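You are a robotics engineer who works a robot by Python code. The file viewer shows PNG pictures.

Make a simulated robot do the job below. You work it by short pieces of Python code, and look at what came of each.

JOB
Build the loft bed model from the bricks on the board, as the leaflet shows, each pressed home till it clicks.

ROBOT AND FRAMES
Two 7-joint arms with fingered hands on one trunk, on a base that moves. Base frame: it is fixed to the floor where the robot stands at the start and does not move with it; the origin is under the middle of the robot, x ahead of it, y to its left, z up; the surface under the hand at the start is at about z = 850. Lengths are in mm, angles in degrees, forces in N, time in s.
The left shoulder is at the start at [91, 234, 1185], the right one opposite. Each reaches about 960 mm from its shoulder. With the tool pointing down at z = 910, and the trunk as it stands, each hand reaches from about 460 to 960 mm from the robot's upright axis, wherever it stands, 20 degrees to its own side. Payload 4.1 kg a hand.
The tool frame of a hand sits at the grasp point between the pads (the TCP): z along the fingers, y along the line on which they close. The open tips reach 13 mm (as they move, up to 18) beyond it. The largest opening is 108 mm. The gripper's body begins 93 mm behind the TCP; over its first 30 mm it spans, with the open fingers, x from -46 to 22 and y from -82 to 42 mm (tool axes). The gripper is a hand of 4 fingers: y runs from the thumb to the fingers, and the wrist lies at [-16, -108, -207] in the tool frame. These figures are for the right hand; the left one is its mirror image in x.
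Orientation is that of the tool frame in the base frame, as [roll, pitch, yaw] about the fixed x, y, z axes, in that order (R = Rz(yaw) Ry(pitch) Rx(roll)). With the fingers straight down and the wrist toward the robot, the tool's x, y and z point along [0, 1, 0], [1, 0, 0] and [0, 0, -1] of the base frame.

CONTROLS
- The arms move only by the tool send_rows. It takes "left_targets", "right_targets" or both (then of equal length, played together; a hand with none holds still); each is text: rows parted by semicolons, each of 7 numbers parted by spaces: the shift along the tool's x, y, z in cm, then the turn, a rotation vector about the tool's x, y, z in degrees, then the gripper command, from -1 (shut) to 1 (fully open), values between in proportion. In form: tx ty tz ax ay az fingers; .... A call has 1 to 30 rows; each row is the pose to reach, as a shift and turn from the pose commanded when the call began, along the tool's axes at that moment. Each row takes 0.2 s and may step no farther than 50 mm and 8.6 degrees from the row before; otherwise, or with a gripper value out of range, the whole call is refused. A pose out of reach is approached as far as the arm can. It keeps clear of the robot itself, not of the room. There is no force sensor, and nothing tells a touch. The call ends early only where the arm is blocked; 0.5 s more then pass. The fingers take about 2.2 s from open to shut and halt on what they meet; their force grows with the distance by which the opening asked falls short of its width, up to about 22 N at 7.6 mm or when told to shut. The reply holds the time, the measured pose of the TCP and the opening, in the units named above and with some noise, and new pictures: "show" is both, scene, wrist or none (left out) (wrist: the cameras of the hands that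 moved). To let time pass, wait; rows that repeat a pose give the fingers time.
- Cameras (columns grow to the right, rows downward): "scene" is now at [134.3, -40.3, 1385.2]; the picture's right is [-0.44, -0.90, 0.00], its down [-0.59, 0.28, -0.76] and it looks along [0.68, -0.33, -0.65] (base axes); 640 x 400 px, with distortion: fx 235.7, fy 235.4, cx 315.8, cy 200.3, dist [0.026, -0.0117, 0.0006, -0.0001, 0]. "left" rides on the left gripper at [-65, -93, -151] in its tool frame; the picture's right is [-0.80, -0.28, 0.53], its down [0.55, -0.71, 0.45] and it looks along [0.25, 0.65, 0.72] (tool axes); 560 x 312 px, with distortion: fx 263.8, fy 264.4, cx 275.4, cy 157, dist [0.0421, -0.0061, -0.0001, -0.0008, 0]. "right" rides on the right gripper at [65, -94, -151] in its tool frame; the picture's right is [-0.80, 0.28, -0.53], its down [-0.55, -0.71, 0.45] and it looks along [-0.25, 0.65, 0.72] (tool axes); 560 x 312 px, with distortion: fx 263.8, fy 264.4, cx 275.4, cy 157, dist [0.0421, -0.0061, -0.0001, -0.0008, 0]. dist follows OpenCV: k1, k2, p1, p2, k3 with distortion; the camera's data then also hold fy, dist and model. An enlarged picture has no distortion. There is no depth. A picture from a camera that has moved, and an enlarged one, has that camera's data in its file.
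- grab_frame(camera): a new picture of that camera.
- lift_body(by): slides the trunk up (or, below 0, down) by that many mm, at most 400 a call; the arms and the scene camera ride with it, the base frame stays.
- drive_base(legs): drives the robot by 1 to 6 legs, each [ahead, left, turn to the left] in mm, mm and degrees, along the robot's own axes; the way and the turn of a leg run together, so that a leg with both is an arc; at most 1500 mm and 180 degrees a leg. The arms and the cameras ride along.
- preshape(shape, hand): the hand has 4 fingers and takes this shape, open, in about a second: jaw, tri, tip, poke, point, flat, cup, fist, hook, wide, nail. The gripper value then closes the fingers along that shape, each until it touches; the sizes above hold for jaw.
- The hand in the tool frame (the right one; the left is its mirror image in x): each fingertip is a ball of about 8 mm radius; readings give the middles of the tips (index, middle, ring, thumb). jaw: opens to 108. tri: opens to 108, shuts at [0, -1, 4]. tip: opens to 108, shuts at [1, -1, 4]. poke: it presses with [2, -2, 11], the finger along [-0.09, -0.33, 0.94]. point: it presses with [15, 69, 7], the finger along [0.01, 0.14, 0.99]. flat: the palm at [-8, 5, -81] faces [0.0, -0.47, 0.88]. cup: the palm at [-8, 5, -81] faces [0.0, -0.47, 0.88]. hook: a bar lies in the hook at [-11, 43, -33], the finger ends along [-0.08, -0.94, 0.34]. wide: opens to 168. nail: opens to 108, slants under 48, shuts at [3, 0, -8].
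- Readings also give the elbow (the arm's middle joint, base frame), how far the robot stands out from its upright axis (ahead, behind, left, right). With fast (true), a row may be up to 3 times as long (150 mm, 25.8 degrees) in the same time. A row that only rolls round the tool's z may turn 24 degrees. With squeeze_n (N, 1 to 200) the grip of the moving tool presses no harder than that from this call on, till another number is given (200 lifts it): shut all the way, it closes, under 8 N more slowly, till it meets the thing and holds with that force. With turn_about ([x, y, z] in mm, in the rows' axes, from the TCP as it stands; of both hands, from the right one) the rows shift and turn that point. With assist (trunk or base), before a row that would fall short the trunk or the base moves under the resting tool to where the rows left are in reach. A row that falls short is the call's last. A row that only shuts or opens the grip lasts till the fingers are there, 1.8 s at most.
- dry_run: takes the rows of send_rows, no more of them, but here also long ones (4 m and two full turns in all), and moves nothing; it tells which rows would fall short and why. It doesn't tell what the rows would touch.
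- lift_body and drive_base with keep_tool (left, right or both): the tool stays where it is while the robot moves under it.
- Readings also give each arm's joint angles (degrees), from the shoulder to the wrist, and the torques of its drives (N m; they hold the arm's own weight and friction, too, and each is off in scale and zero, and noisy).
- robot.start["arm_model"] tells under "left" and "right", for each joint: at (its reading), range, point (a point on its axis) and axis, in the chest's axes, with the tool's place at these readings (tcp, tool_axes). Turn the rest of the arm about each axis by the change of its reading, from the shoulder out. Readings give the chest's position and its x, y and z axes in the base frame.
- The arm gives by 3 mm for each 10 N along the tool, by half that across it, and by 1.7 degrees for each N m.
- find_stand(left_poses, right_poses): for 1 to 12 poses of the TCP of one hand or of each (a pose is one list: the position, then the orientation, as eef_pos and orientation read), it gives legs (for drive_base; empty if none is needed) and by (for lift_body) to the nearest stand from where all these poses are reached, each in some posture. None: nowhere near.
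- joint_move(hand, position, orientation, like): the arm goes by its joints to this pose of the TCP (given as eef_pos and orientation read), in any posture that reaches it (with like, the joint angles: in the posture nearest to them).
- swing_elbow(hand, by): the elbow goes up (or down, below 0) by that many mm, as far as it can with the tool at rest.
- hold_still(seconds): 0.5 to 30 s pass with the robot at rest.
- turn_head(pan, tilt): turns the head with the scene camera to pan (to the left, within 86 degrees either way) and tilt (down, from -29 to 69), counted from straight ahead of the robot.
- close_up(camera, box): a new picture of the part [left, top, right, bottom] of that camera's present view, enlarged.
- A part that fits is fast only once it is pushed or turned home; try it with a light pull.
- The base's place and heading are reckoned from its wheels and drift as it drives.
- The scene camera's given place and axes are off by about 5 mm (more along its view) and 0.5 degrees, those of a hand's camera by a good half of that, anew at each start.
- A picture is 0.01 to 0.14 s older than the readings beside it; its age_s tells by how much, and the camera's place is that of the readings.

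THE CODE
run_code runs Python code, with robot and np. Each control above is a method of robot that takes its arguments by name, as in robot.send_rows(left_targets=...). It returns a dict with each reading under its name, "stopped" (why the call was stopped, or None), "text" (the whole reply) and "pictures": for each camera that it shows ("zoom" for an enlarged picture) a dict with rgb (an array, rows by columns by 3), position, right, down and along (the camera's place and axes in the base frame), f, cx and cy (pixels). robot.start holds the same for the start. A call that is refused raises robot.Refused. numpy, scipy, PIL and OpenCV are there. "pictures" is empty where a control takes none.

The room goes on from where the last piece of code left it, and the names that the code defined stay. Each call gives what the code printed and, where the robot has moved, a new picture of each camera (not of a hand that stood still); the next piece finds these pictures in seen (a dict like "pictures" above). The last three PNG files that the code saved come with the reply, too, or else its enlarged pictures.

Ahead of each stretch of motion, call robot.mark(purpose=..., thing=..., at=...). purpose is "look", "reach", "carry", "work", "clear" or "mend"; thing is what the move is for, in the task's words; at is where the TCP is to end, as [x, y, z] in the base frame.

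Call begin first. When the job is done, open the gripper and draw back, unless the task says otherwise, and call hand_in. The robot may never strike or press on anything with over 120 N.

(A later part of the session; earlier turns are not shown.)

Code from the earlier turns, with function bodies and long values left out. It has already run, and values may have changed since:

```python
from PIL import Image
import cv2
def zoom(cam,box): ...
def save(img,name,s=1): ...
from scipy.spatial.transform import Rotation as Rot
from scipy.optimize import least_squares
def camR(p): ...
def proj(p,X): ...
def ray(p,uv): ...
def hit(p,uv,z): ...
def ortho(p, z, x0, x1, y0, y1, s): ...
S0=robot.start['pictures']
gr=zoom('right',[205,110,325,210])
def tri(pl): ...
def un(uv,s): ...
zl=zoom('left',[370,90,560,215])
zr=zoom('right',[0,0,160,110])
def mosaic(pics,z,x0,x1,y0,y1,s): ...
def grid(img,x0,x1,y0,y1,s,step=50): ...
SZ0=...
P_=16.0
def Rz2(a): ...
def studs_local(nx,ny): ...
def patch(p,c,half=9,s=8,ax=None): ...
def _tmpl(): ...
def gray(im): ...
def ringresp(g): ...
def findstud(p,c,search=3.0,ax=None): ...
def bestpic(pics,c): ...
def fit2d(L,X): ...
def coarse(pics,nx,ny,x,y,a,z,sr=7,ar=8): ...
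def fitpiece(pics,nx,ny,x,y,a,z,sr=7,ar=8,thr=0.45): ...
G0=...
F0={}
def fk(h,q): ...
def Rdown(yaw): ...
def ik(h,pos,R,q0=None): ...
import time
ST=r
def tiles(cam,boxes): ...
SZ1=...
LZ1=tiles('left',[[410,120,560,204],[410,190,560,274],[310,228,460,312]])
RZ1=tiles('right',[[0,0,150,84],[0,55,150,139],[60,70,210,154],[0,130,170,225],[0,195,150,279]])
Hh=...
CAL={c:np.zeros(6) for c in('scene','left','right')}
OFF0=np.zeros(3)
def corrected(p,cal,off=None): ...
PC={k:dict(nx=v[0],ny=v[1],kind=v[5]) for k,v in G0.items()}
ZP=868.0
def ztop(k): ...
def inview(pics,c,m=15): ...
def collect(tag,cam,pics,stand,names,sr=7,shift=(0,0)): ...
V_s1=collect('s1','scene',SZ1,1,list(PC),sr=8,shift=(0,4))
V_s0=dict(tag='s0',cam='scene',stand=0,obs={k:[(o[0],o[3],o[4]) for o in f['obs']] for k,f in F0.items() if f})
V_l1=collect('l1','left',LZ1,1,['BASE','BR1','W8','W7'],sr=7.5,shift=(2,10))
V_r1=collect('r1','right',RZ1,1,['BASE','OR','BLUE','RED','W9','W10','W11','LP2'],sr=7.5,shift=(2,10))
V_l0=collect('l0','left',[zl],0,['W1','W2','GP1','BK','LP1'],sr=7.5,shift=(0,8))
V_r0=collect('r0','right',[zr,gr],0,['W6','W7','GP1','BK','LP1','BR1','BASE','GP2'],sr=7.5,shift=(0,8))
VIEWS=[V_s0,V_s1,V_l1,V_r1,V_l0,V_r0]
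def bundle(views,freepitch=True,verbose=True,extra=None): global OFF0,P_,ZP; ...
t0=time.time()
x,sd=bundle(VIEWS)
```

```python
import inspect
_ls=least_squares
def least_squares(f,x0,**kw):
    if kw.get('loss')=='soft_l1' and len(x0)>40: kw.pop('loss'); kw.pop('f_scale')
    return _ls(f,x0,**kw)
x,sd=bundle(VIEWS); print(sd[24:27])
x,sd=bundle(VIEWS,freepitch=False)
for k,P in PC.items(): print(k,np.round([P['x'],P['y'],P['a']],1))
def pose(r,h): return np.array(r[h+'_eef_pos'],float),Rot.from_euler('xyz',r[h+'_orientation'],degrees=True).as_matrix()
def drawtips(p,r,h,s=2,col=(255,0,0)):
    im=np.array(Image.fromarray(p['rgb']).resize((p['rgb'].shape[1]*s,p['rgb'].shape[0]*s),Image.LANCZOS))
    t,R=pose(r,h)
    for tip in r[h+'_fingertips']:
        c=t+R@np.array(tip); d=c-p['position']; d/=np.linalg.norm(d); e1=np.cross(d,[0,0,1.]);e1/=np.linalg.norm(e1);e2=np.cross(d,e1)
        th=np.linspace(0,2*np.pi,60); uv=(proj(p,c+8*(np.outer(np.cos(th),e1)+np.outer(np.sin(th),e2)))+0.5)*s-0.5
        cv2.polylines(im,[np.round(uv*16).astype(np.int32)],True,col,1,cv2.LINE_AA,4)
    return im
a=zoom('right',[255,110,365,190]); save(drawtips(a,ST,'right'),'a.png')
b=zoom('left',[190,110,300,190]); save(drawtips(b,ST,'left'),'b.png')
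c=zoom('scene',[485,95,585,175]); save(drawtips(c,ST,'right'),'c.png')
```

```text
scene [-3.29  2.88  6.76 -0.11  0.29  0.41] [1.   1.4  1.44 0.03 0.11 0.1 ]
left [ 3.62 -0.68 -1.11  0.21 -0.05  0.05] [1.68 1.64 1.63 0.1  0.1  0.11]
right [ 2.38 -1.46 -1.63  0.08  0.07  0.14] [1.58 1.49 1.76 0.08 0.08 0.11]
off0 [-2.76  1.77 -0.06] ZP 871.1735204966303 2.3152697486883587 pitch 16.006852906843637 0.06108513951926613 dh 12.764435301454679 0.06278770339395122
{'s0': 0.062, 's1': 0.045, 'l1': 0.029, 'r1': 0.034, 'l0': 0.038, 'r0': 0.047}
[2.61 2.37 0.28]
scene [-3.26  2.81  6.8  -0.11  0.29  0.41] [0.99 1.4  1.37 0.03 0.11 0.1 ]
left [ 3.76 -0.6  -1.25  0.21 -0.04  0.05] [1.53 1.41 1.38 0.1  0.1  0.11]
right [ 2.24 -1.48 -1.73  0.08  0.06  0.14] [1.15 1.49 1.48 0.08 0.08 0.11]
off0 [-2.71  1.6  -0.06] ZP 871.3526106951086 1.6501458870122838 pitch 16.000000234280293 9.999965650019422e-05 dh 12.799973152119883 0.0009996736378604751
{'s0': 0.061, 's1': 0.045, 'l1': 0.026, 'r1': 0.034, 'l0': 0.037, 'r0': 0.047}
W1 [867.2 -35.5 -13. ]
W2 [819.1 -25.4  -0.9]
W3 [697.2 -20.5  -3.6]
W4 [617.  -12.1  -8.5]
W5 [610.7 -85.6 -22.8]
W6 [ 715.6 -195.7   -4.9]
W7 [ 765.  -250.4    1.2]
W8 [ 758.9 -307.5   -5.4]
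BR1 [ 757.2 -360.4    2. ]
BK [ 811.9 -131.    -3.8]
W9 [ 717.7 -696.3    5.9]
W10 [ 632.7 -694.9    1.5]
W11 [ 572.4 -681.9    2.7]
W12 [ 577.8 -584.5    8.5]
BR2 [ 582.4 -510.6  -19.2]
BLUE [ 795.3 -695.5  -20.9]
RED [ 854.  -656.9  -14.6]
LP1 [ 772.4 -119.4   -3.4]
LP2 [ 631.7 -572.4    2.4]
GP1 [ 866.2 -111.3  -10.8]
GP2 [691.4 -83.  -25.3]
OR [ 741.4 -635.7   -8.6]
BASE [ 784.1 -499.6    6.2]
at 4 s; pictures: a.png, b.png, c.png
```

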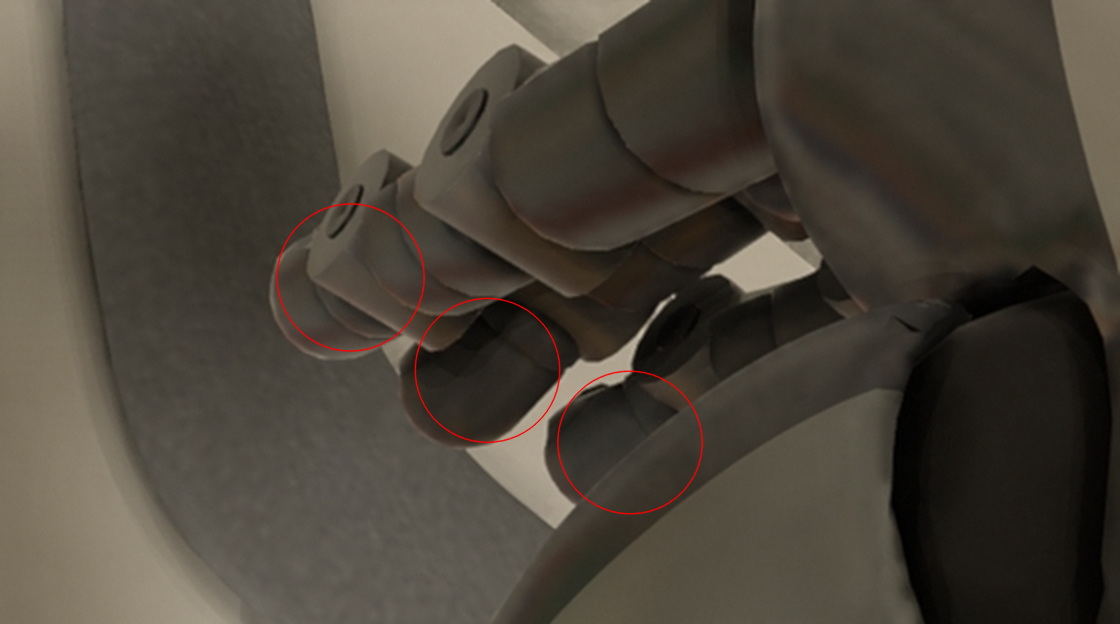

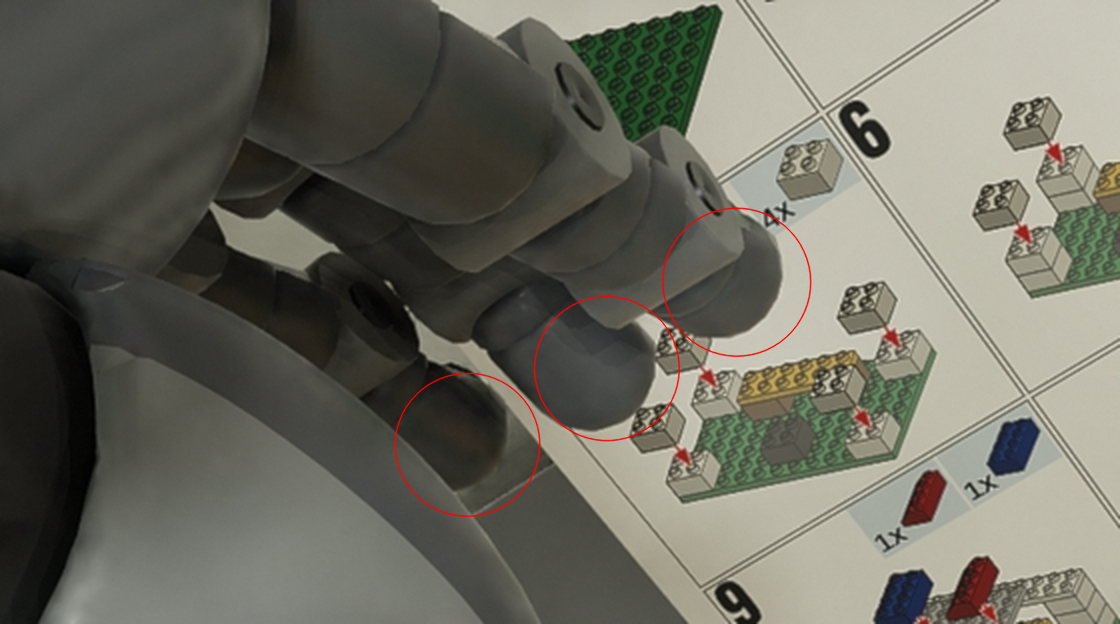

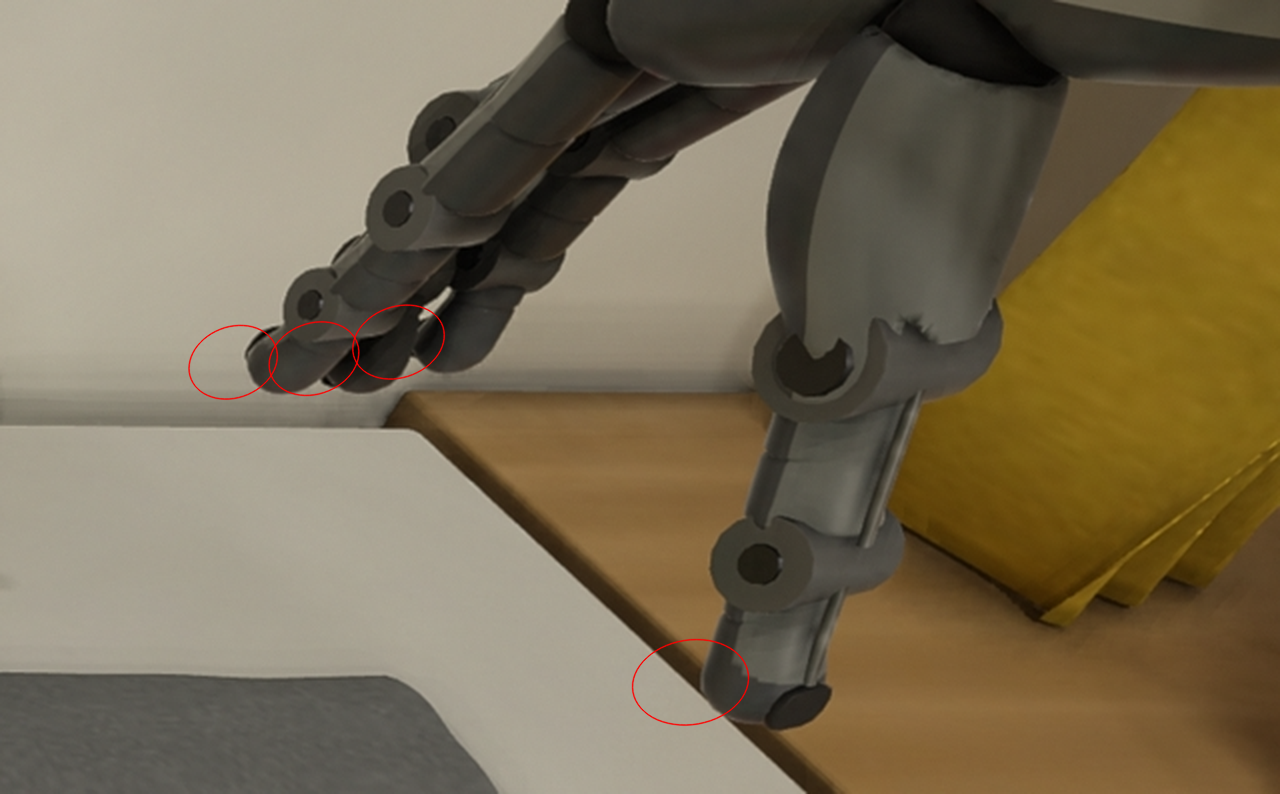

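```python
def C(p,cam): return corrected(p,CAL[cam])
sc=C(seen['scene'],'scene') if 'scene' in seen else C(ST['pictures']['scene'],'scene'); 
lf=C(robot.grab_frame(camera='left')['pictures']['left'],'left')
print('leaflet',tri([(sc,(245,163)),(lf,(286,219))]),tri([(sc,(364,164)),(lf,(496,113))]),tri([(sc,(366,72)),(C(SZ0[0] if False else S0['scene'],'scene'),(339,81))]))
STATE={'r':ST}; LOG=[]
GRIP={'left':1.0,'right':1.0}
def gv(w): return float(np.clip(w/54-1,-1,1))
def cur(h): return pose(STATE['r'],h)
def brief(r,h):
    print(h,'t',r['clock'],'pos',r[h+'_eef_pos'],'ori',r[h+'_orientation'],'w',r[h+'_grip_width'],'stopped',r['stopped'])
def rowtxt(p0,R0,poses):
    out=[]
    for p,R,g in poses:
        d=R0.T@(p-p0)/10; rv=Rot.from_matrix(R0.T@R).as_rotvec(degrees=True)
        out.append(' '.join(f'{v:.4f}' for v in (*d,*rv,g)))
    return ';'.join(out)
def smooth(s): return s*s*(3-2*s)
def path(p0,R0,g0,pts,R1,g1,vmax=42,wmax=8.0,rot=(0,1),gr=(0,1),rad=35,nmin=2):
    # polyline with rounded corners, eased at both ends
    W=[np.array(p0,float)]+[np.array(p,float) for p in pts]; Q=[W[0]]
    for i in range(1,len(W)-1):
        a,b,c=W[i-1],W[i],W[i+1]; la,lc=np.linalg.norm(a-b),np.linalg.norm(c-b)
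        if la<1e-6 or lc<1e-6: continue
        u=b+(a-b)/la*min(rad,la*0.5); v=b+(c-b)/lc*min(rad,lc*0.5)
        for t in np.linspace(0,1,12): Q.append((1-t)**2*u+2*t*(1-t)*b+t*t*v)
    Q.append(W[-1]); Q=np.array(Q); S=np.r_[0,np.cumsum(np.linalg.norm(np.diff(Q,axis=0),axis=1))]; Lt=max(S[-1],1e-9)
    rv=Rot.from_matrix(R0.T@R1).as_rotvec()
    for n in range(nmin,90):
        t=np.arange(n+1)/n; e=0.3
        tt=np.linspace(0,1,401); vel=np.minimum(1,np.minimum(tt/e,(1-tt)/e))+0.03; cs=np.r_[0,np.cumsum((vel[1:]+vel[:-1])/2)]; cs/=cs[-1]
        s=np.interp(t,tt,cs); Pn=np.stack([np.interp(s*Lt,S,Q[:,k]) for k in range(3)],1)
        sr=np.clip((t-rot[0])/(rot[1]-rot[0]),0,1); sr=0.6*sr+0.4*smooth(sr); sg=np.clip((t-gr[0])/(gr[1]-gr[0]),0,1)
        if np.linalg.norm(np.diff(Pn,axis=0),axis=1).max()<=vmax and np.diff(sr).max()*np.degrees(np.linalg.norm(rv))<=wmax: break
    return [(Pn[i],R0@Rot.from_rotvec(rv*sr[i]).as_matrix(),g0+(g1-g0)*sg[i]) for i in range(1,n+1)]
def send(plan,base=None,**kw):
    # plan: {hand: poses}; poses are taken relative to base[hand] (default: the measured pose)
    n=max(len(v) for v in plan.values()); plan={h:v+[v[-1]]*(n-len(v)) for h,v in plan.items()}
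    b={h:(base[h] if base and h in base else cur(h)) for h in plan}
    for i in range(0,n,30):
        a={h+'_targets':rowtxt(*b[h],v[i:i+30]) for h,v in plan.items()}
        r=robot.send_rows(**a,**kw); STATE['r']=r; LOG.append(r)
        for h,v in plan.items(): l=v[i:i+30][-1]; b[h]=(l[0],l[1]); GRIP[h]=l[2]; CMD[h]=b[h]
        if r['stopped']: print('STOPPED',r['stopped']); break
    for h in plan: brief(r,h)
    return r
CMD={}
def move(h,pts,R1=None,w=None,usecmd=False,**kw):
    p0,R0=CMD[h] if usecmd else cur(h); sk={k:kw.pop(k) for k in list(kw) if k in('squeeze_n','assist')}
    return send({h:path(p0,R0,GRIP[h],pts,R0 if R1 is None else R1,GRIP[h] if w is None else gv(w),**kw)},base={h:(p0,R0)},**sk)
ZB=ZP-6.4-3.6
P=PC['BR1']; tgt=np.array([P['x'],P['y'],ZB+17+45])
robot.mark(purpose='reach',thing='brown brick',at=list(tgt-[0,0,45]))
r=robot.preshape(shape='tri',hand='left'); STATE['r']=r; print(r['left_fingertips'],r['left_grip_width'])
r=move('left',[tgt+[0,0,70],tgt],Rdown(P['a']),w=48)
print(tgt,r['left_fingertips'],r['left_joint angles'],r['chest position'])
```

```text
leaflet (array([ 948.25, -157.94,  846.58]), array([2.6, 2.6])) (array([ 916.54, -587.44,  848.95]), array([6.5, 6.5])) (array([1069.98, -589.95, 1113.86]), array([0.5, 0.5]))
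[[-10.2, 60.8, 3.7], [9.5, 61.9, 3.6], [27.1, -7.8, -57.5], [6.6, -61.2, 1.8]] 105.5
left t 8.4 pos [756.5, -357.6, 923.0] ori [-180.0, -0.1, 91.9] w 47.3 stopped None
[ 757.18 -360.36  923.35] [[-8.5, 30.4, 4.0], [10.1, 32.1, 4.1], [27.0, -7.0, -60.3], [3.1, -32.3, 3.1]] [65.4, 32.3, -63.8, 106.3, 36.4, -92.0, 81.2] [83.7, -382.8, 1167.2]
at 8 s; pictures: scene, left
```

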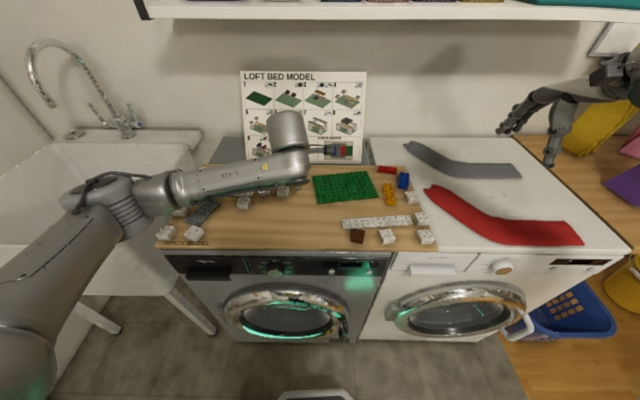

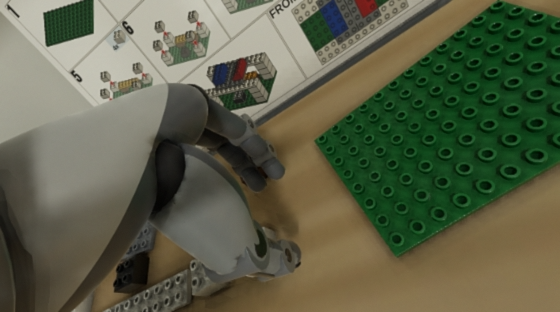

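```python
def boxedges(c,R,sx,sy,sz):
    V=np.array([[i*sx/2,j*sy/2,k*sz] for i in(-1,1) for j in(-1,1) for k in(0,1)])@R.T+c
    E=[(0,1),(2,3),(4,5),(6,7),(0,2),(2,6),(6,4),(4,0),(1,3),(3,7),(7,5),(5,1)]
    return [(V[a],V[b]) for a,b in E]
def Rz3(a): return Rot.from_euler('z',a,degrees=True).as_matrix()
def up(p,s): return np.array(Image.fromarray(p['rgb']).resize((int(p['rgb'].shape[1]*s),int(p['rgb'].shape[0]*s)),Image.LANCZOS))
def pl(im,p,X,s,col,closed=False):
    uv=(proj(p,X)+0.5)*s-0.5
    if np.abs(uv).max()<2e4: cv2.polylines(im,[np.round(uv*16).astype(np.int32)],closed,col,1,cv2.LINE_AA,4)
HS=3.6
def drawpiece(im,p,s,c,R,nx,ny,h,col=(255,0,0),edges=True,studs=True):
    if edges:
        for a,b in boxedges(np.array(c,float),R,nx*16-0.2,ny*16-0.2,h): pl(im,p,np.array([a,b]),s,col)
    th=np.linspace(0,2*np.pi,30)
    if studs:
        for l in studs_local(nx,ny): pl(im,p,np.c_[l[0]+2.85*np.cos(th),l[1]+2.85*np.sin(th),np.full(30,h+HS)]@R.T+c,s,col)
LZ2=tiles('left',[[305,90,475,185],[330,165,500,260],[400,20,560,110],[400,100,560,190]])
a=zoom('left',[215,130,365,290]); ac=C(a,'left'); im=drawtips(ac,STATE['r'],'left')
t,R=cur('left'); drawpiece(im,ac,2,t+[0,0,-17],Rz3(2),2,2,19.2,(0,255,255)); drawpiece(im,ac,2,[PC['BR1']['x'],PC['BR1']['y'],ZB],Rz3(2),2,2,19.2,(255,255,0)); save(im,'a.png')
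V_l2=collect('l2','left',LZ2,1,['BASE'],sr=4)
b=zoom('left',[365,200,445,265]); bc=C(b,'left'); im=up(bc,2); P=PC['BASE']; drawpiece(im,bc,2,[P['x'],P['y'],ZB],Rz3(P['a']),8,12,6.4); save(im,'b.png')
c=zoom('scene',[260,140,340,210]); save(c['rgb'],'c.png',1.5)
```

```text
l2 BASE [ 0.22  0.69  0.06 75.    0.18  0.77]
at 8 s; pictures: a.png, b.png, c.png
```

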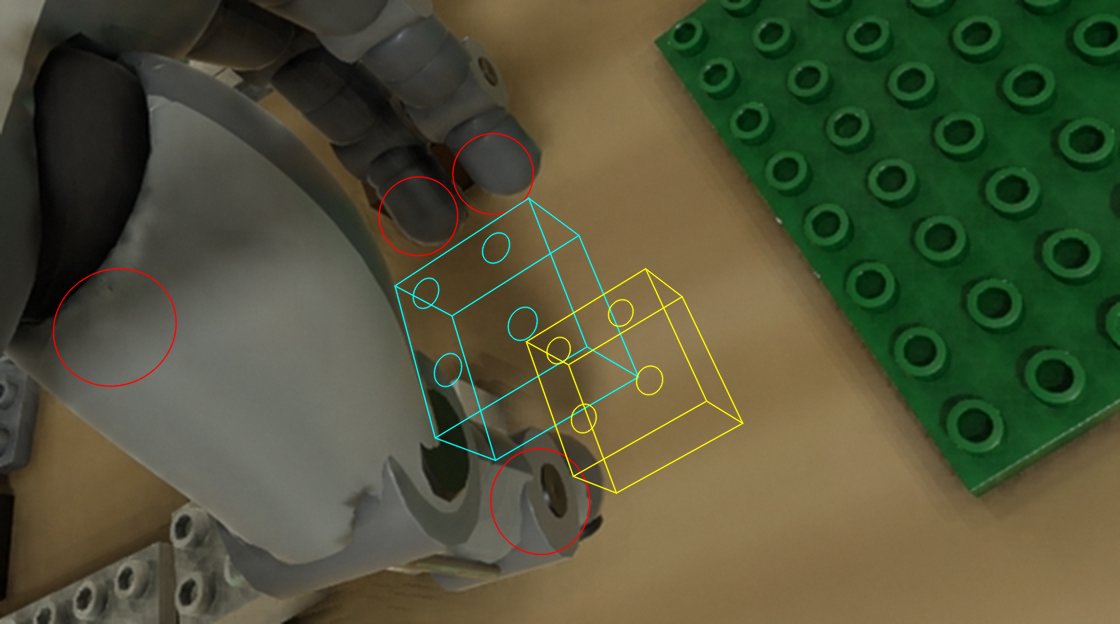

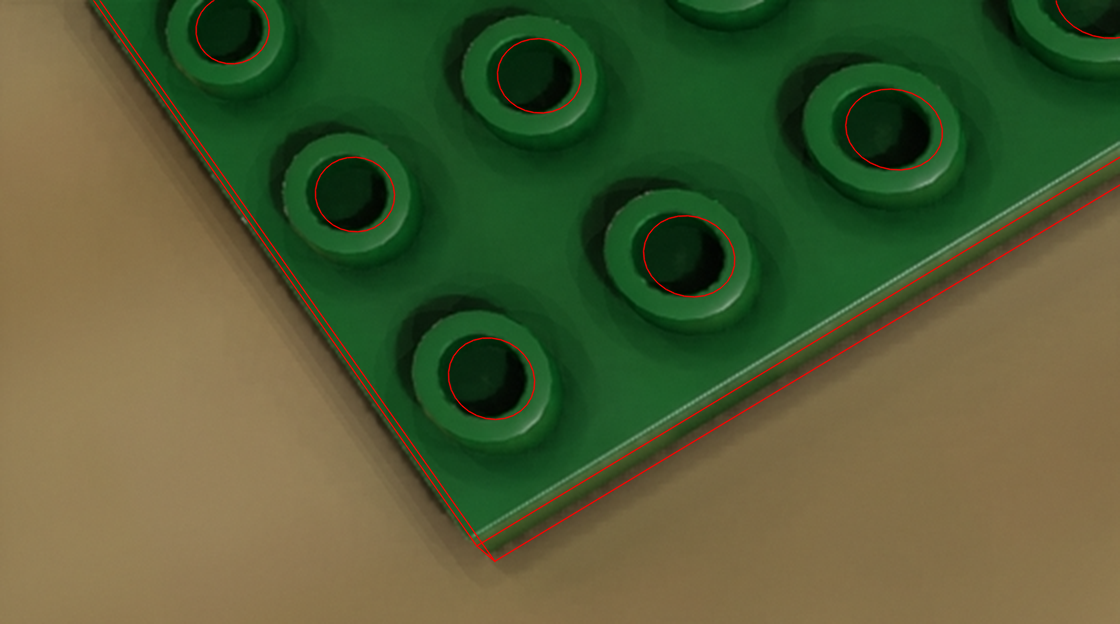

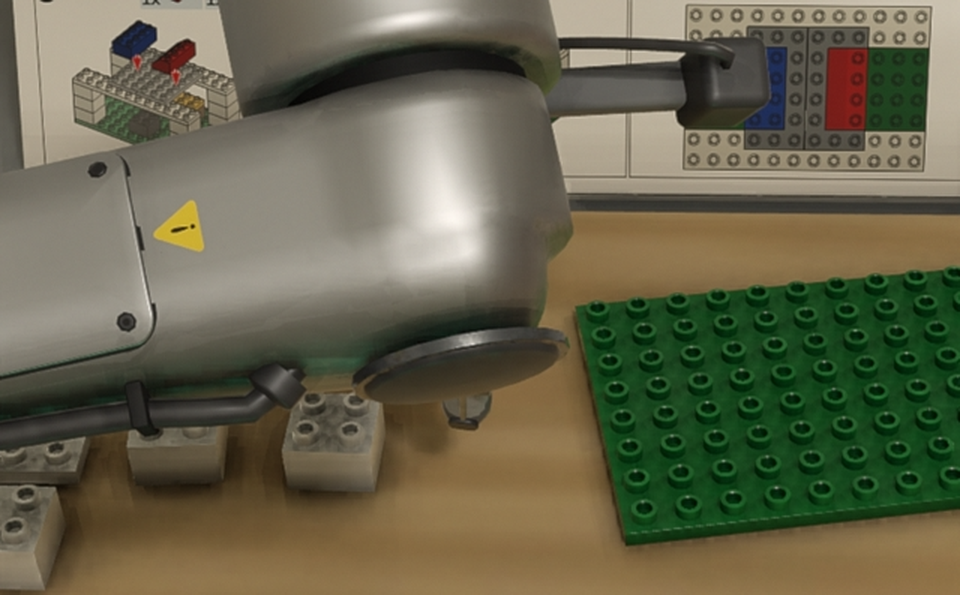

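```python
a=zoom('scene',[150,140,450,270]); save(a['rgb'],'a.png',2)
b=robot.grab_frame(camera='left'); save(b['pictures']['left']['rgb'],'b.png',2)
save(SZ1[2]['rgb'],'c.png',1.5)
print(STATE['r']['text'])
```

```text
clock: 8.4
left_eef_pos: [756.5, -357.6, 923.0]
left_orientation: [-180.0, -0.1, 91.9]
left_grip_width: 47.3
left_shape: tri
left_fingertips: [[-8.5, 30.4, 4.0], [10.1, 32.1, 4.1], [27.0, -7.0, -60.3], [3.1, -32.3, 3.1]]
left_joint angles: [65.4, 32.3, -63.8, 106.3, 36.4, -92.0, 81.2]
left_joint torques: [22.62, 5.39, 7.4, 3.4, -1.44, 0.18, -0.33]
left_elbow: [520.2, -37.0, 1060.9]
right_eef_pos: [620.7, -820.3, 1110.6]
right_orientation: [-180.0, 0.0, 89.9]
right_grip_width: 107.8
right_shape: jaw
right_fingertips: [[9.0, 61.3, 3.6], [-10.0, 61.7, 3.5], [-27.9, 62.0, 0.1], [-6.4, -61.6, 2.2]]
right_joint angles: [27.7, 73.0, 7.2, 127.3, 71.7, -99.0, 40.7]
right_joint torques: [14.14, 14.12, 8.34, 1.17, -1.08, 0.81, 0.04]
right_elbow: [284.7, -977.4, 1095.9]
left joints allow a turn about the tool's z of: [170.0, -100.0]
trunk travel left (down, up): [-675.0, 265.0]
robot x, y, heading: [80.5, -382.9, -0.1]
stands out: [746.0, 289.0, 410.0, 679.0]
chest position: [83.7, -382.8, 1167.2]
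chest axes: [[1.0, -0.0011, -0.0039], [0.0011, 1.0, 0.0016], [0.0039, -0.0016, 1.0]]
head pan, tilt: [-3.0, 45.1]
at 8 s; pictures: a.png, b.png, c.png
```

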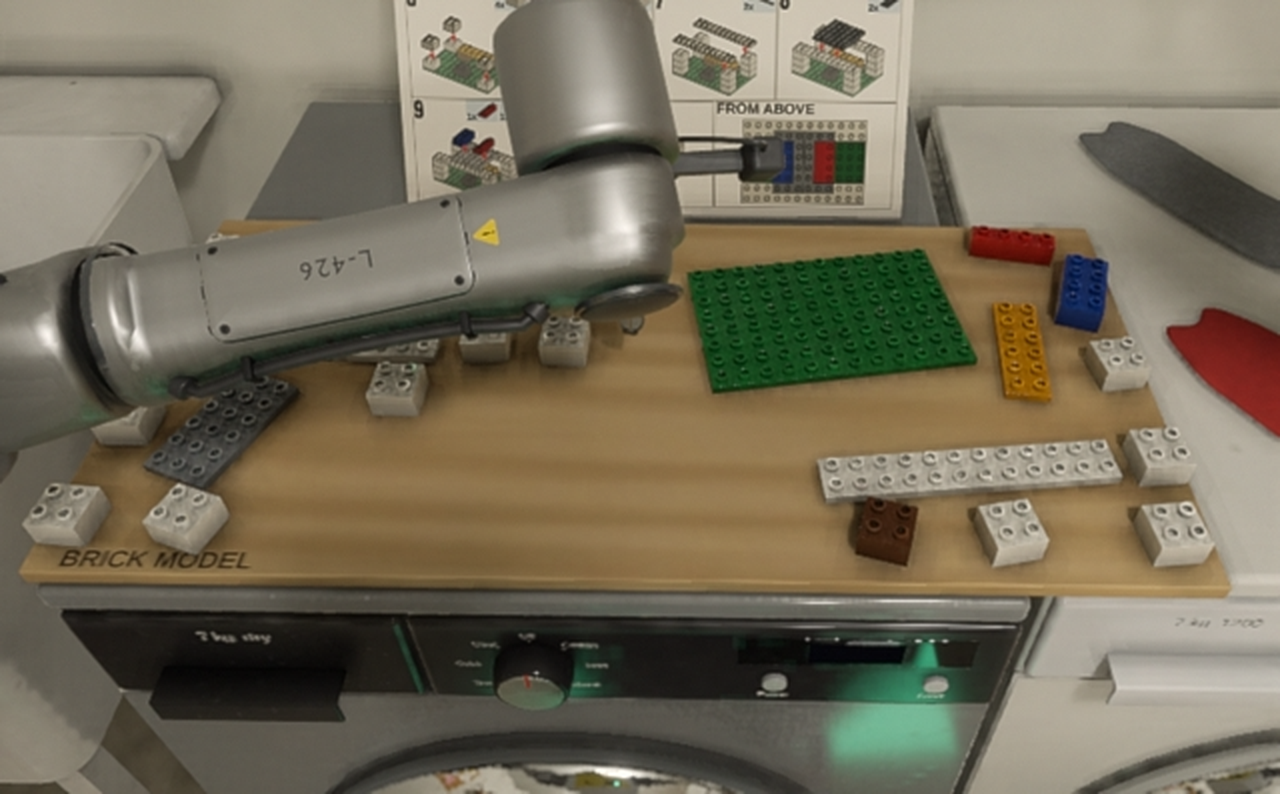

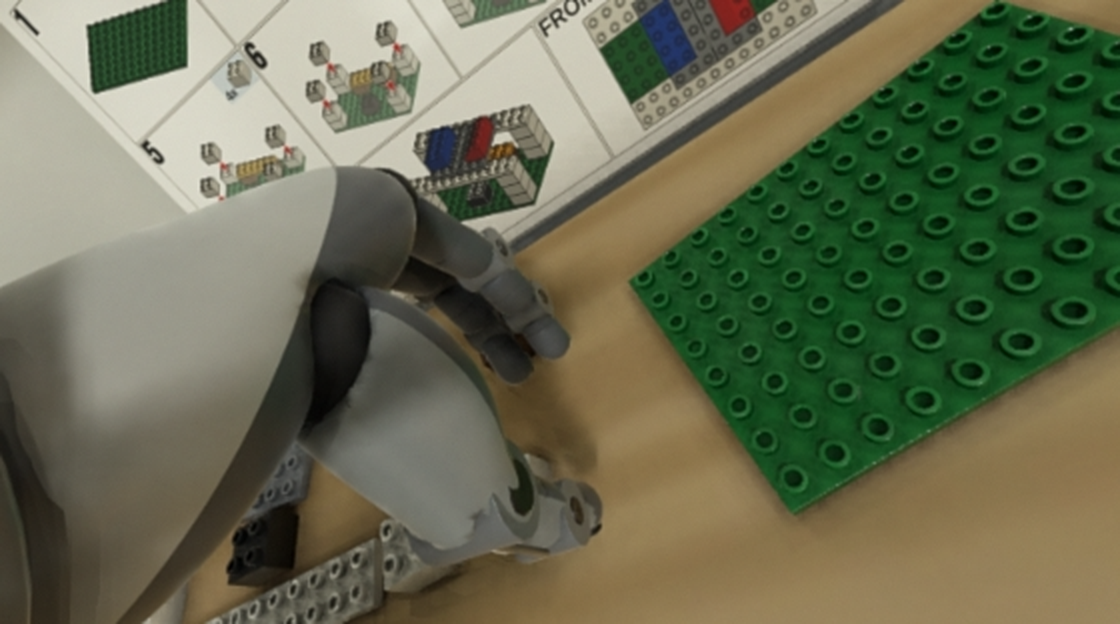

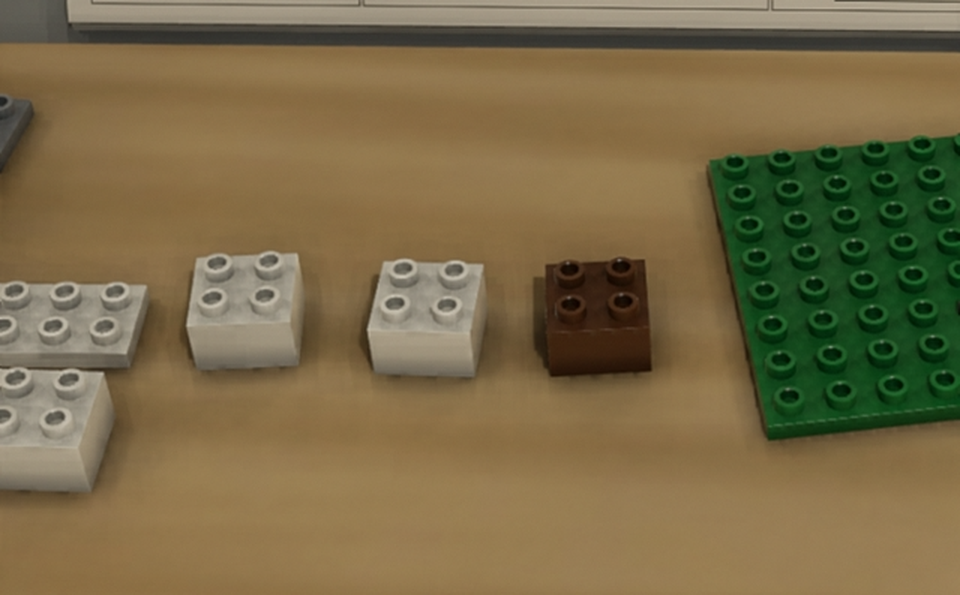

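```python
a=zoom('left',[235,145,300,200]); save(np.clip(a['rgb']*1.8,0,255).astype(np.uint8),'a.png',2)
ac=C(a,'left'); print(hit(C(b['pictures']['left'],'left'),[(262,172)],ZB+10))
c=zoom('scene',[255,165,320,205]); cc=C(c,'scene'); im=up(cc,1.5)
for k in('W7','W8','BR1','W6'): P=PC[k]; drawpiece(im,cc,1.5,[P['x'],P['y'],ZB],Rz3(P['a']),2,2,19.2)
save(im,'b.png')
d=zoom('right',[0,0,200,112]); save(d['rgb'],'c.png',1.5)
pp=path(np.array([772.4,-292.9,1185.6]),Rdown(0),1,[tgt+[0,0,70],tgt],Rdown(2),gv(48)); print(np.array([q[0] for q in pp]))
```

```text
[[ 835.21 -333.93  871.35]]
[[ 771.85 -295.33 1178.66]
 [ 770.37 -301.89 1159.97]
 [ 767.96 -312.58 1129.52]
 [ 765.08 -325.32 1093.2 ]
 [ 762.21 -338.07 1056.87]
 [ 759.35 -350.73 1020.51]
 [ 757.5  -358.9   982.89]
 [ 757.18 -360.36  950.59]
 [ 757.18 -360.36  930.72]
 [ 757.18 -360.36  923.35]]
at 8 s; pictures: a.png, b.png, c.png
```

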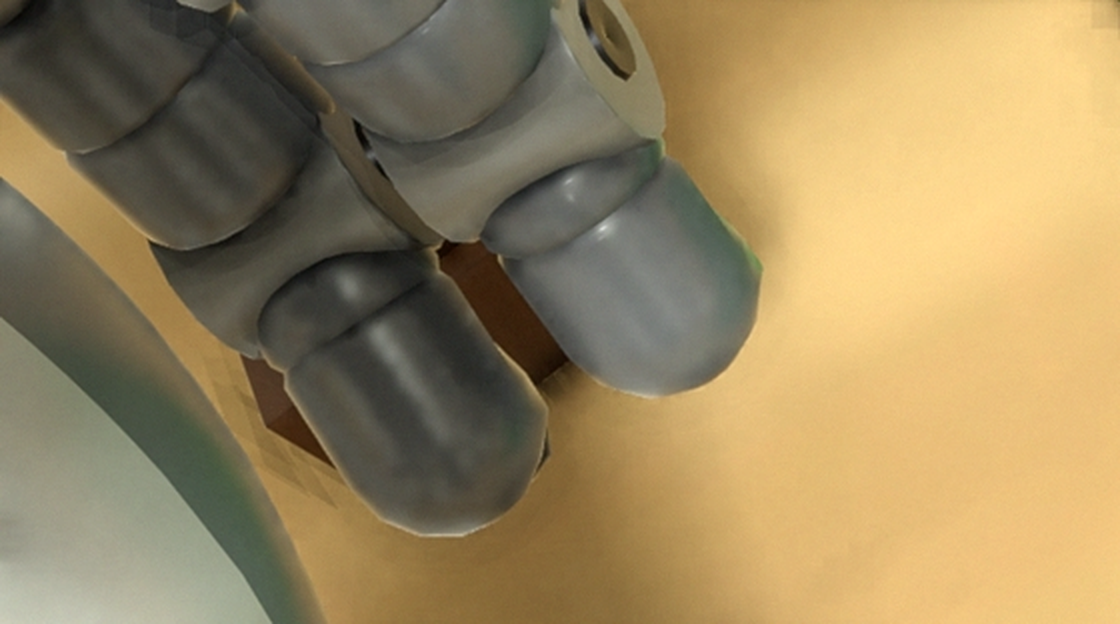

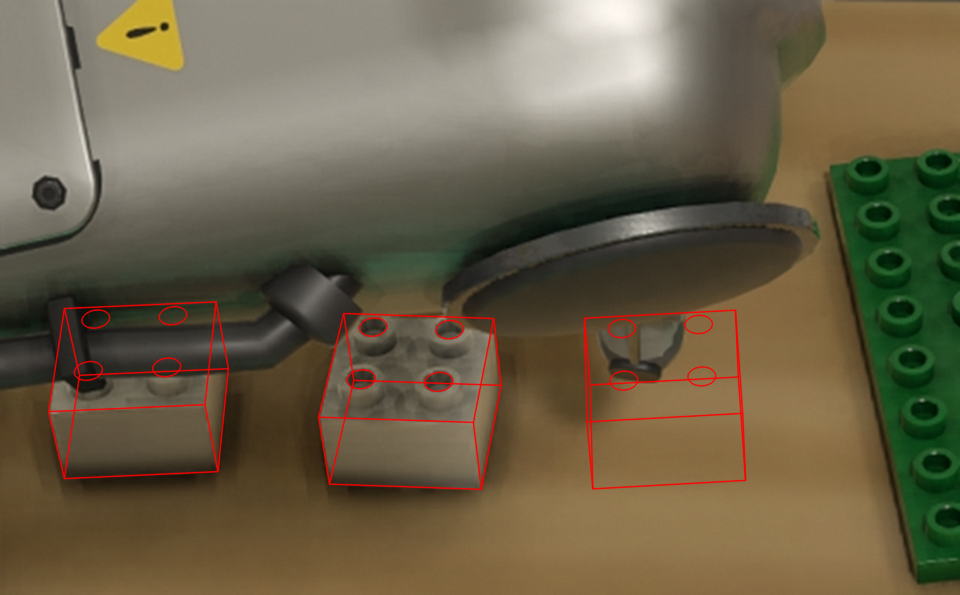

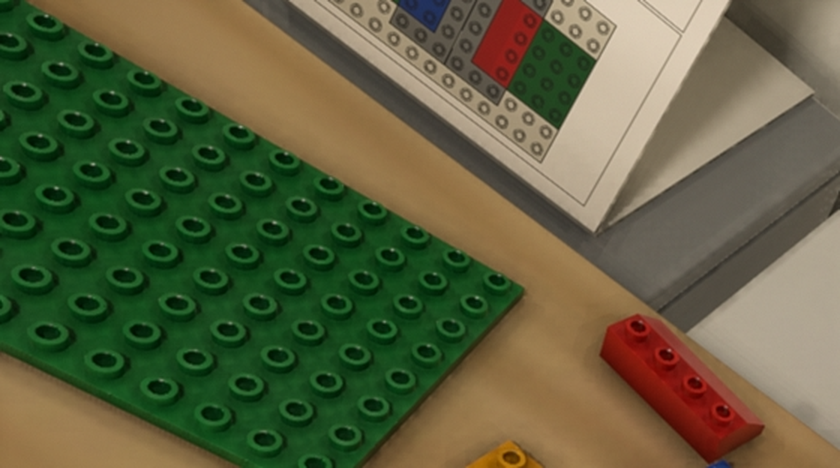

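```python
E=hit(ac,un([(265,425),(335,468),(540,385),(570,362)],2),ZB); print(E)
d1=E[1]-E[0]; d2=E[3]-E[2]; print(np.degrees(np.arctan2(d1[1],d1[0])),np.degrees(np.arctan2(d2[1],d2[0])))
u=d1[:2]/np.linalg.norm(d1[:2]); v=np.array([-u[1],u[0]]); v=v if v@d2[:2]>0 else -v
L=(E[2,:2]-E[0,:2])@u; print('side',L); cen=E[0,:2]+u*16+v*16; print(cen)
im=up(ac,2); im=np.clip(im*1.5,0,255).astype(np.uint8); aa=np.degrees(np.arctan2(u[1],u[0])); drawpiece(im,ac,2,[cen[0],cen[1],ZB],Rz3(aa),2,2,19.2); save(im,'a.png')
print(aa%90)
```

```text
[[ 847.09 -300.51  861.35]
 [ 837.45 -307.26  861.35]
 [ 832.57 -331.17  861.35]
 [ 833.   -334.87  861.35]]
-144.99080341039092 -83.4523623016269
side 29.48004683535214
[ 843.16 -322.79]
35.009196589609076
at 8 s; pictures: a.png
```

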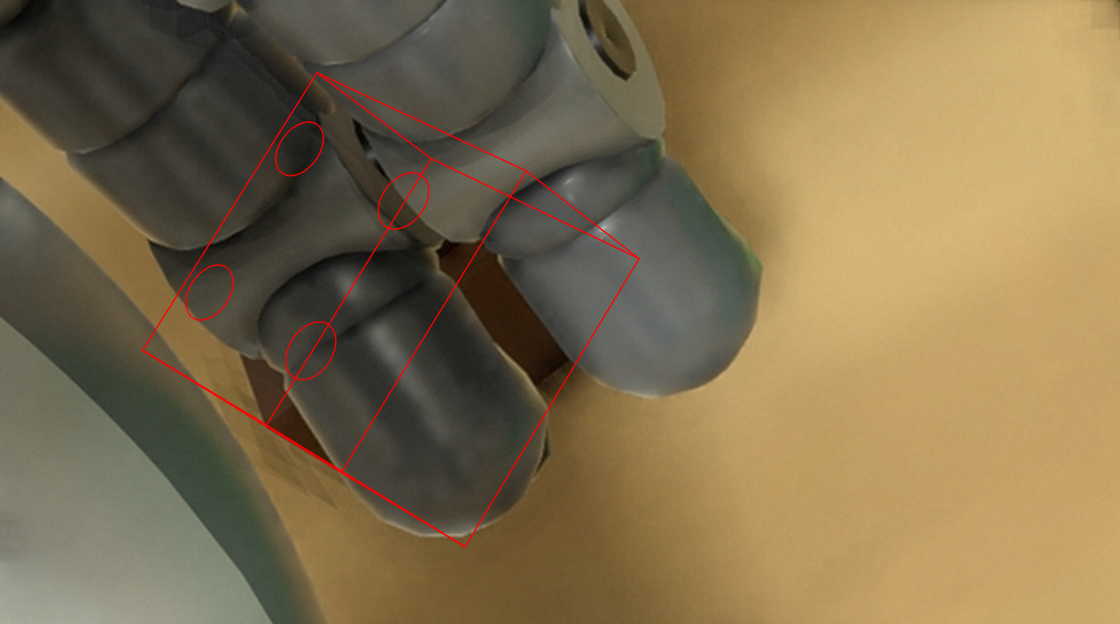

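```python
E2=hit(ac,un([(265,425),(240,355)],2),ZB+19.2); print(E2)
u=E2[1,:2]-E2[0,:2]; aa=np.degrees(np.arctan2(u[1],u[0])); print(aa)
aa=float(np.clip((aa+6.5)/2,-15,15)); cen=E2[0,:2]+Rz2(aa)@[16,-16]; print(cen,aa)
tgt=np.array([cen[0],cen[1],ZB+17+45])
robot.mark(purpose='reach',thing='brown brick',at=list(tgt-[0,0,45]))
r=move('left',[tgt],Rdown(aa),vmax=25); print(tgt)
a=zoom('left',[235,150,365,290]); ac=C(a,'left'); im=up(ac,2); drawpiece(im,ac,2,[cen[0],cen[1],ZB],Rz3(aa),2,2,19.2,(255,255,0)); save(im,'a.png')
```

```text
[[ 830.53 -312.28  880.55]
 [ 839.51 -311.27  880.55]]
6.404623682028967
[ 848.22 -326.38] 6.452311841014483
left t 10.1 pos [846.4, -327.4, 924.5] ori [-179.9, 0.0, 96.5] w 47.4 stopped None
[ 848.22 -326.38  923.35]
at 10 s; pictures: scene, left, a.png
```

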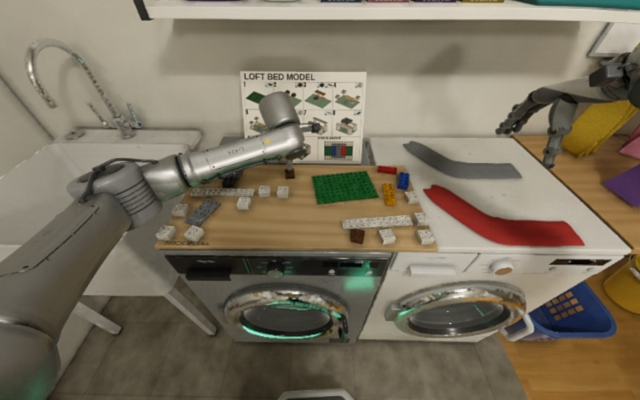

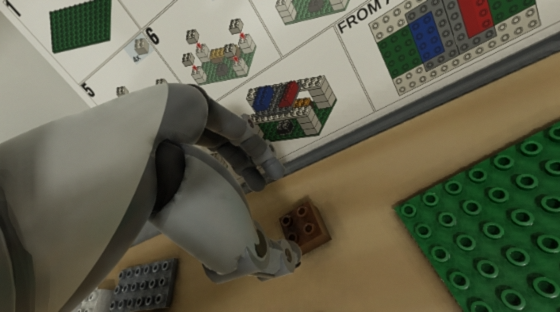

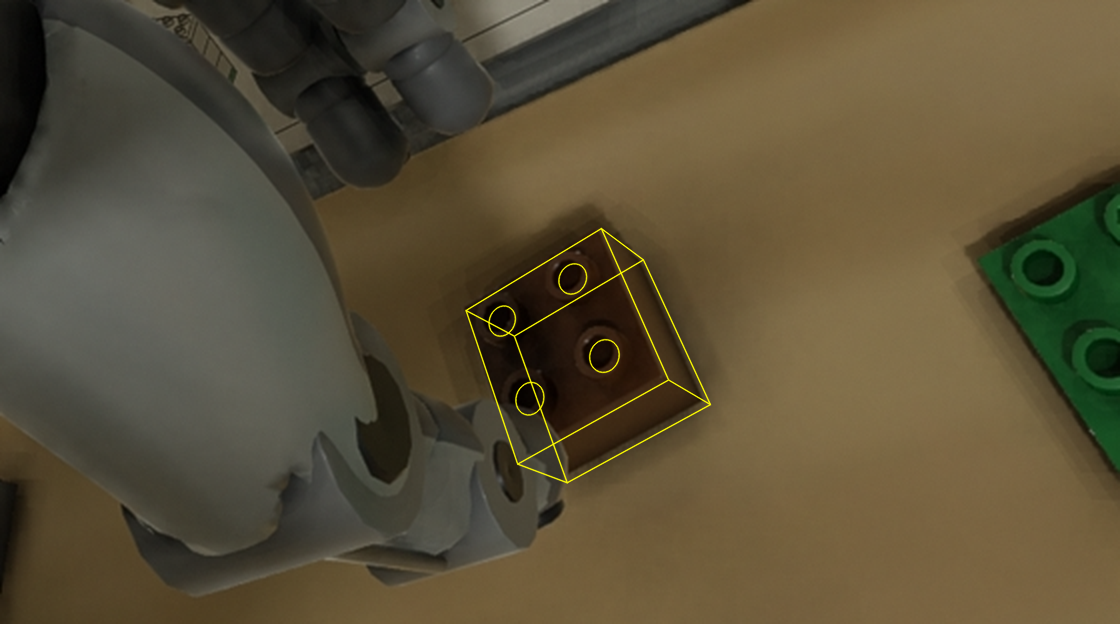

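```python
PC['BR1old']=dict(PC['BR1'])
for v in VIEWS:
    if 'BR1' in v['obs']: v['obs']['BR1old']=v['obs'].pop('BR1')
PC['BR1'].update(x=cen[0],y=cen[1],a=aa)
LZ3=[a]+tiles('left',[[385,130,560,230],[400,210,560,312],[60,250,190,312]])
V_l3=collect('l3','left',LZ3,1,['BASE','BR1','GP1'],sr=3)
SZ3=tiles('scene',[[240,160,336,220],[300,160,396,220]])
V_s3=collect('s3','scene',SZ3,1,['BASE','BR1','W7','W8','W6'],sr=3)
tp=zoom('left',[235,140,300,200]); tpc=C(tp,'left'); im=drawtips(tpc,STATE['r'],'left'); save(im,'a.png')
print(STATE['r']['left_fingertips'])
```

```text
l3 BASE [ 0.7   0.11 -0.04 19.    0.05  0.77]
l3 BR1 [ 1.16  0.86 -0.45  4.    0.14  0.68]
l3 GP1 [ 0.73 -0.24  0.02 18.    0.09  0.76]
s3 BASE [-0.02  0.2   0.01 96.    0.07  0.71]
s3 BR1 none
s3 W7 [-0.08  0.2  -0.    4.    0.02  0.68]
s3 W8 [-0.09  0.19  0.13  4.    0.03  0.7 ]
s3 W6 none
[[-8.5, 30.4, 4.0], [10.1, 32.1, 4.1], [27.0, -7.0, -60.3], [3.1, -32.3, 3.1]]
at 10 s; pictures: a.png
```

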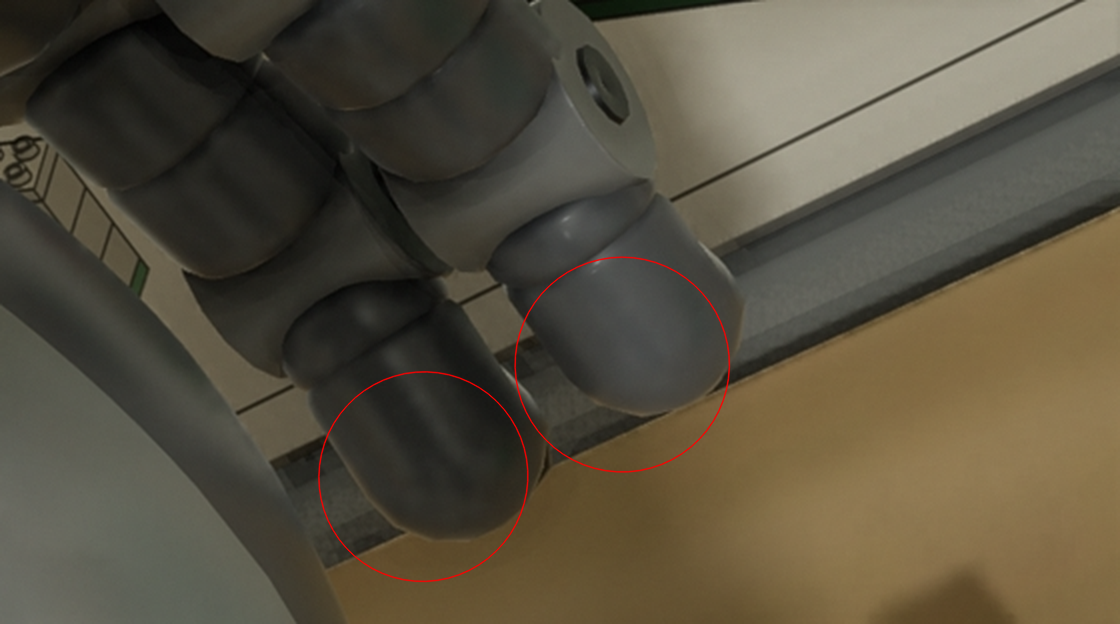

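```python
V_s3['obs'].pop('BR1',None)
VIEWS+= [V_l2,V_l3,V_s3]
x,sd=bundle(VIEWS,freepitch=False); ZB=ZP-10
P=PC['BR1']; print(P['x'],P['y'],P['a'],PC['BASE'])
GZ=17.0  # TCP over the brick's bottom
tgt=np.array([P['x'],P['y'],ZB+GZ])
robot.mark(purpose='reach',thing='brown brick',at=list(tgt))
r=move('left',[tgt+[0,0,22],tgt],Rdown(P['a']),vmax=14); print(tgt)
a=zoom('left',[235,150,365,290]); ac=C(a,'left'); im=drawtips(ac,r,'left'); drawpiece(im,ac,2,[P['x'],P['y'],ZB],Rz3(P['a']),2,2,19.2,(255,255,0)); save(im,'a.png')
c=zoom('scene',[265,150,315,190]); cc=C(c,'scene'); im=drawtips(cc,r,'left'); save(im,'b.png')
```

```text
scene [-3.36  2.42  6.85 -0.11  0.29  0.42] [0.94 1.36 1.35 0.03 0.08 0.08]
left [ 3.9  -0.56 -1.73  0.16  0.03  0.06] [1.44 1.18 1.33 0.08 0.05 0.08]
right [ 2.36 -1.88 -1.7   0.07  0.06  0.14] [1.08 1.37 1.45 0.07 0.06 0.08]
off0 [-2.72  1.7  -0.05] ZP 871.5975146923673 1.6348433785100978 pitch 16.000000801356077 9.99979226946575e-05 dh 12.799977950523546 0.000999662060514645
{'s0': 0.062, 's1': 0.045, 'l1': 0.032, 'r1': 0.033, 'l0': 0.039, 'r0': 0.048, 'l2': 0.052, 'l3': 0.041, 's3': 0.039}
849.0259054268814 -325.42928717860417 6.047402895534599 {'nx': 8, 'ny': 12, 'kind': 'p', 'x': np.float64(784.5062173076972), 'y': np.float64(-499.44762472093294), 'a': np.float64(6.207894304163997)}
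left t 11.3 pos [850.9, -326.0, 878.5] ori [-179.8, -0.1, 96.1] w 47.4 stopped None
[ 849.03 -325.43  878.6 ]
at 11 s; pictures: scene, left, a.png, b.png
```

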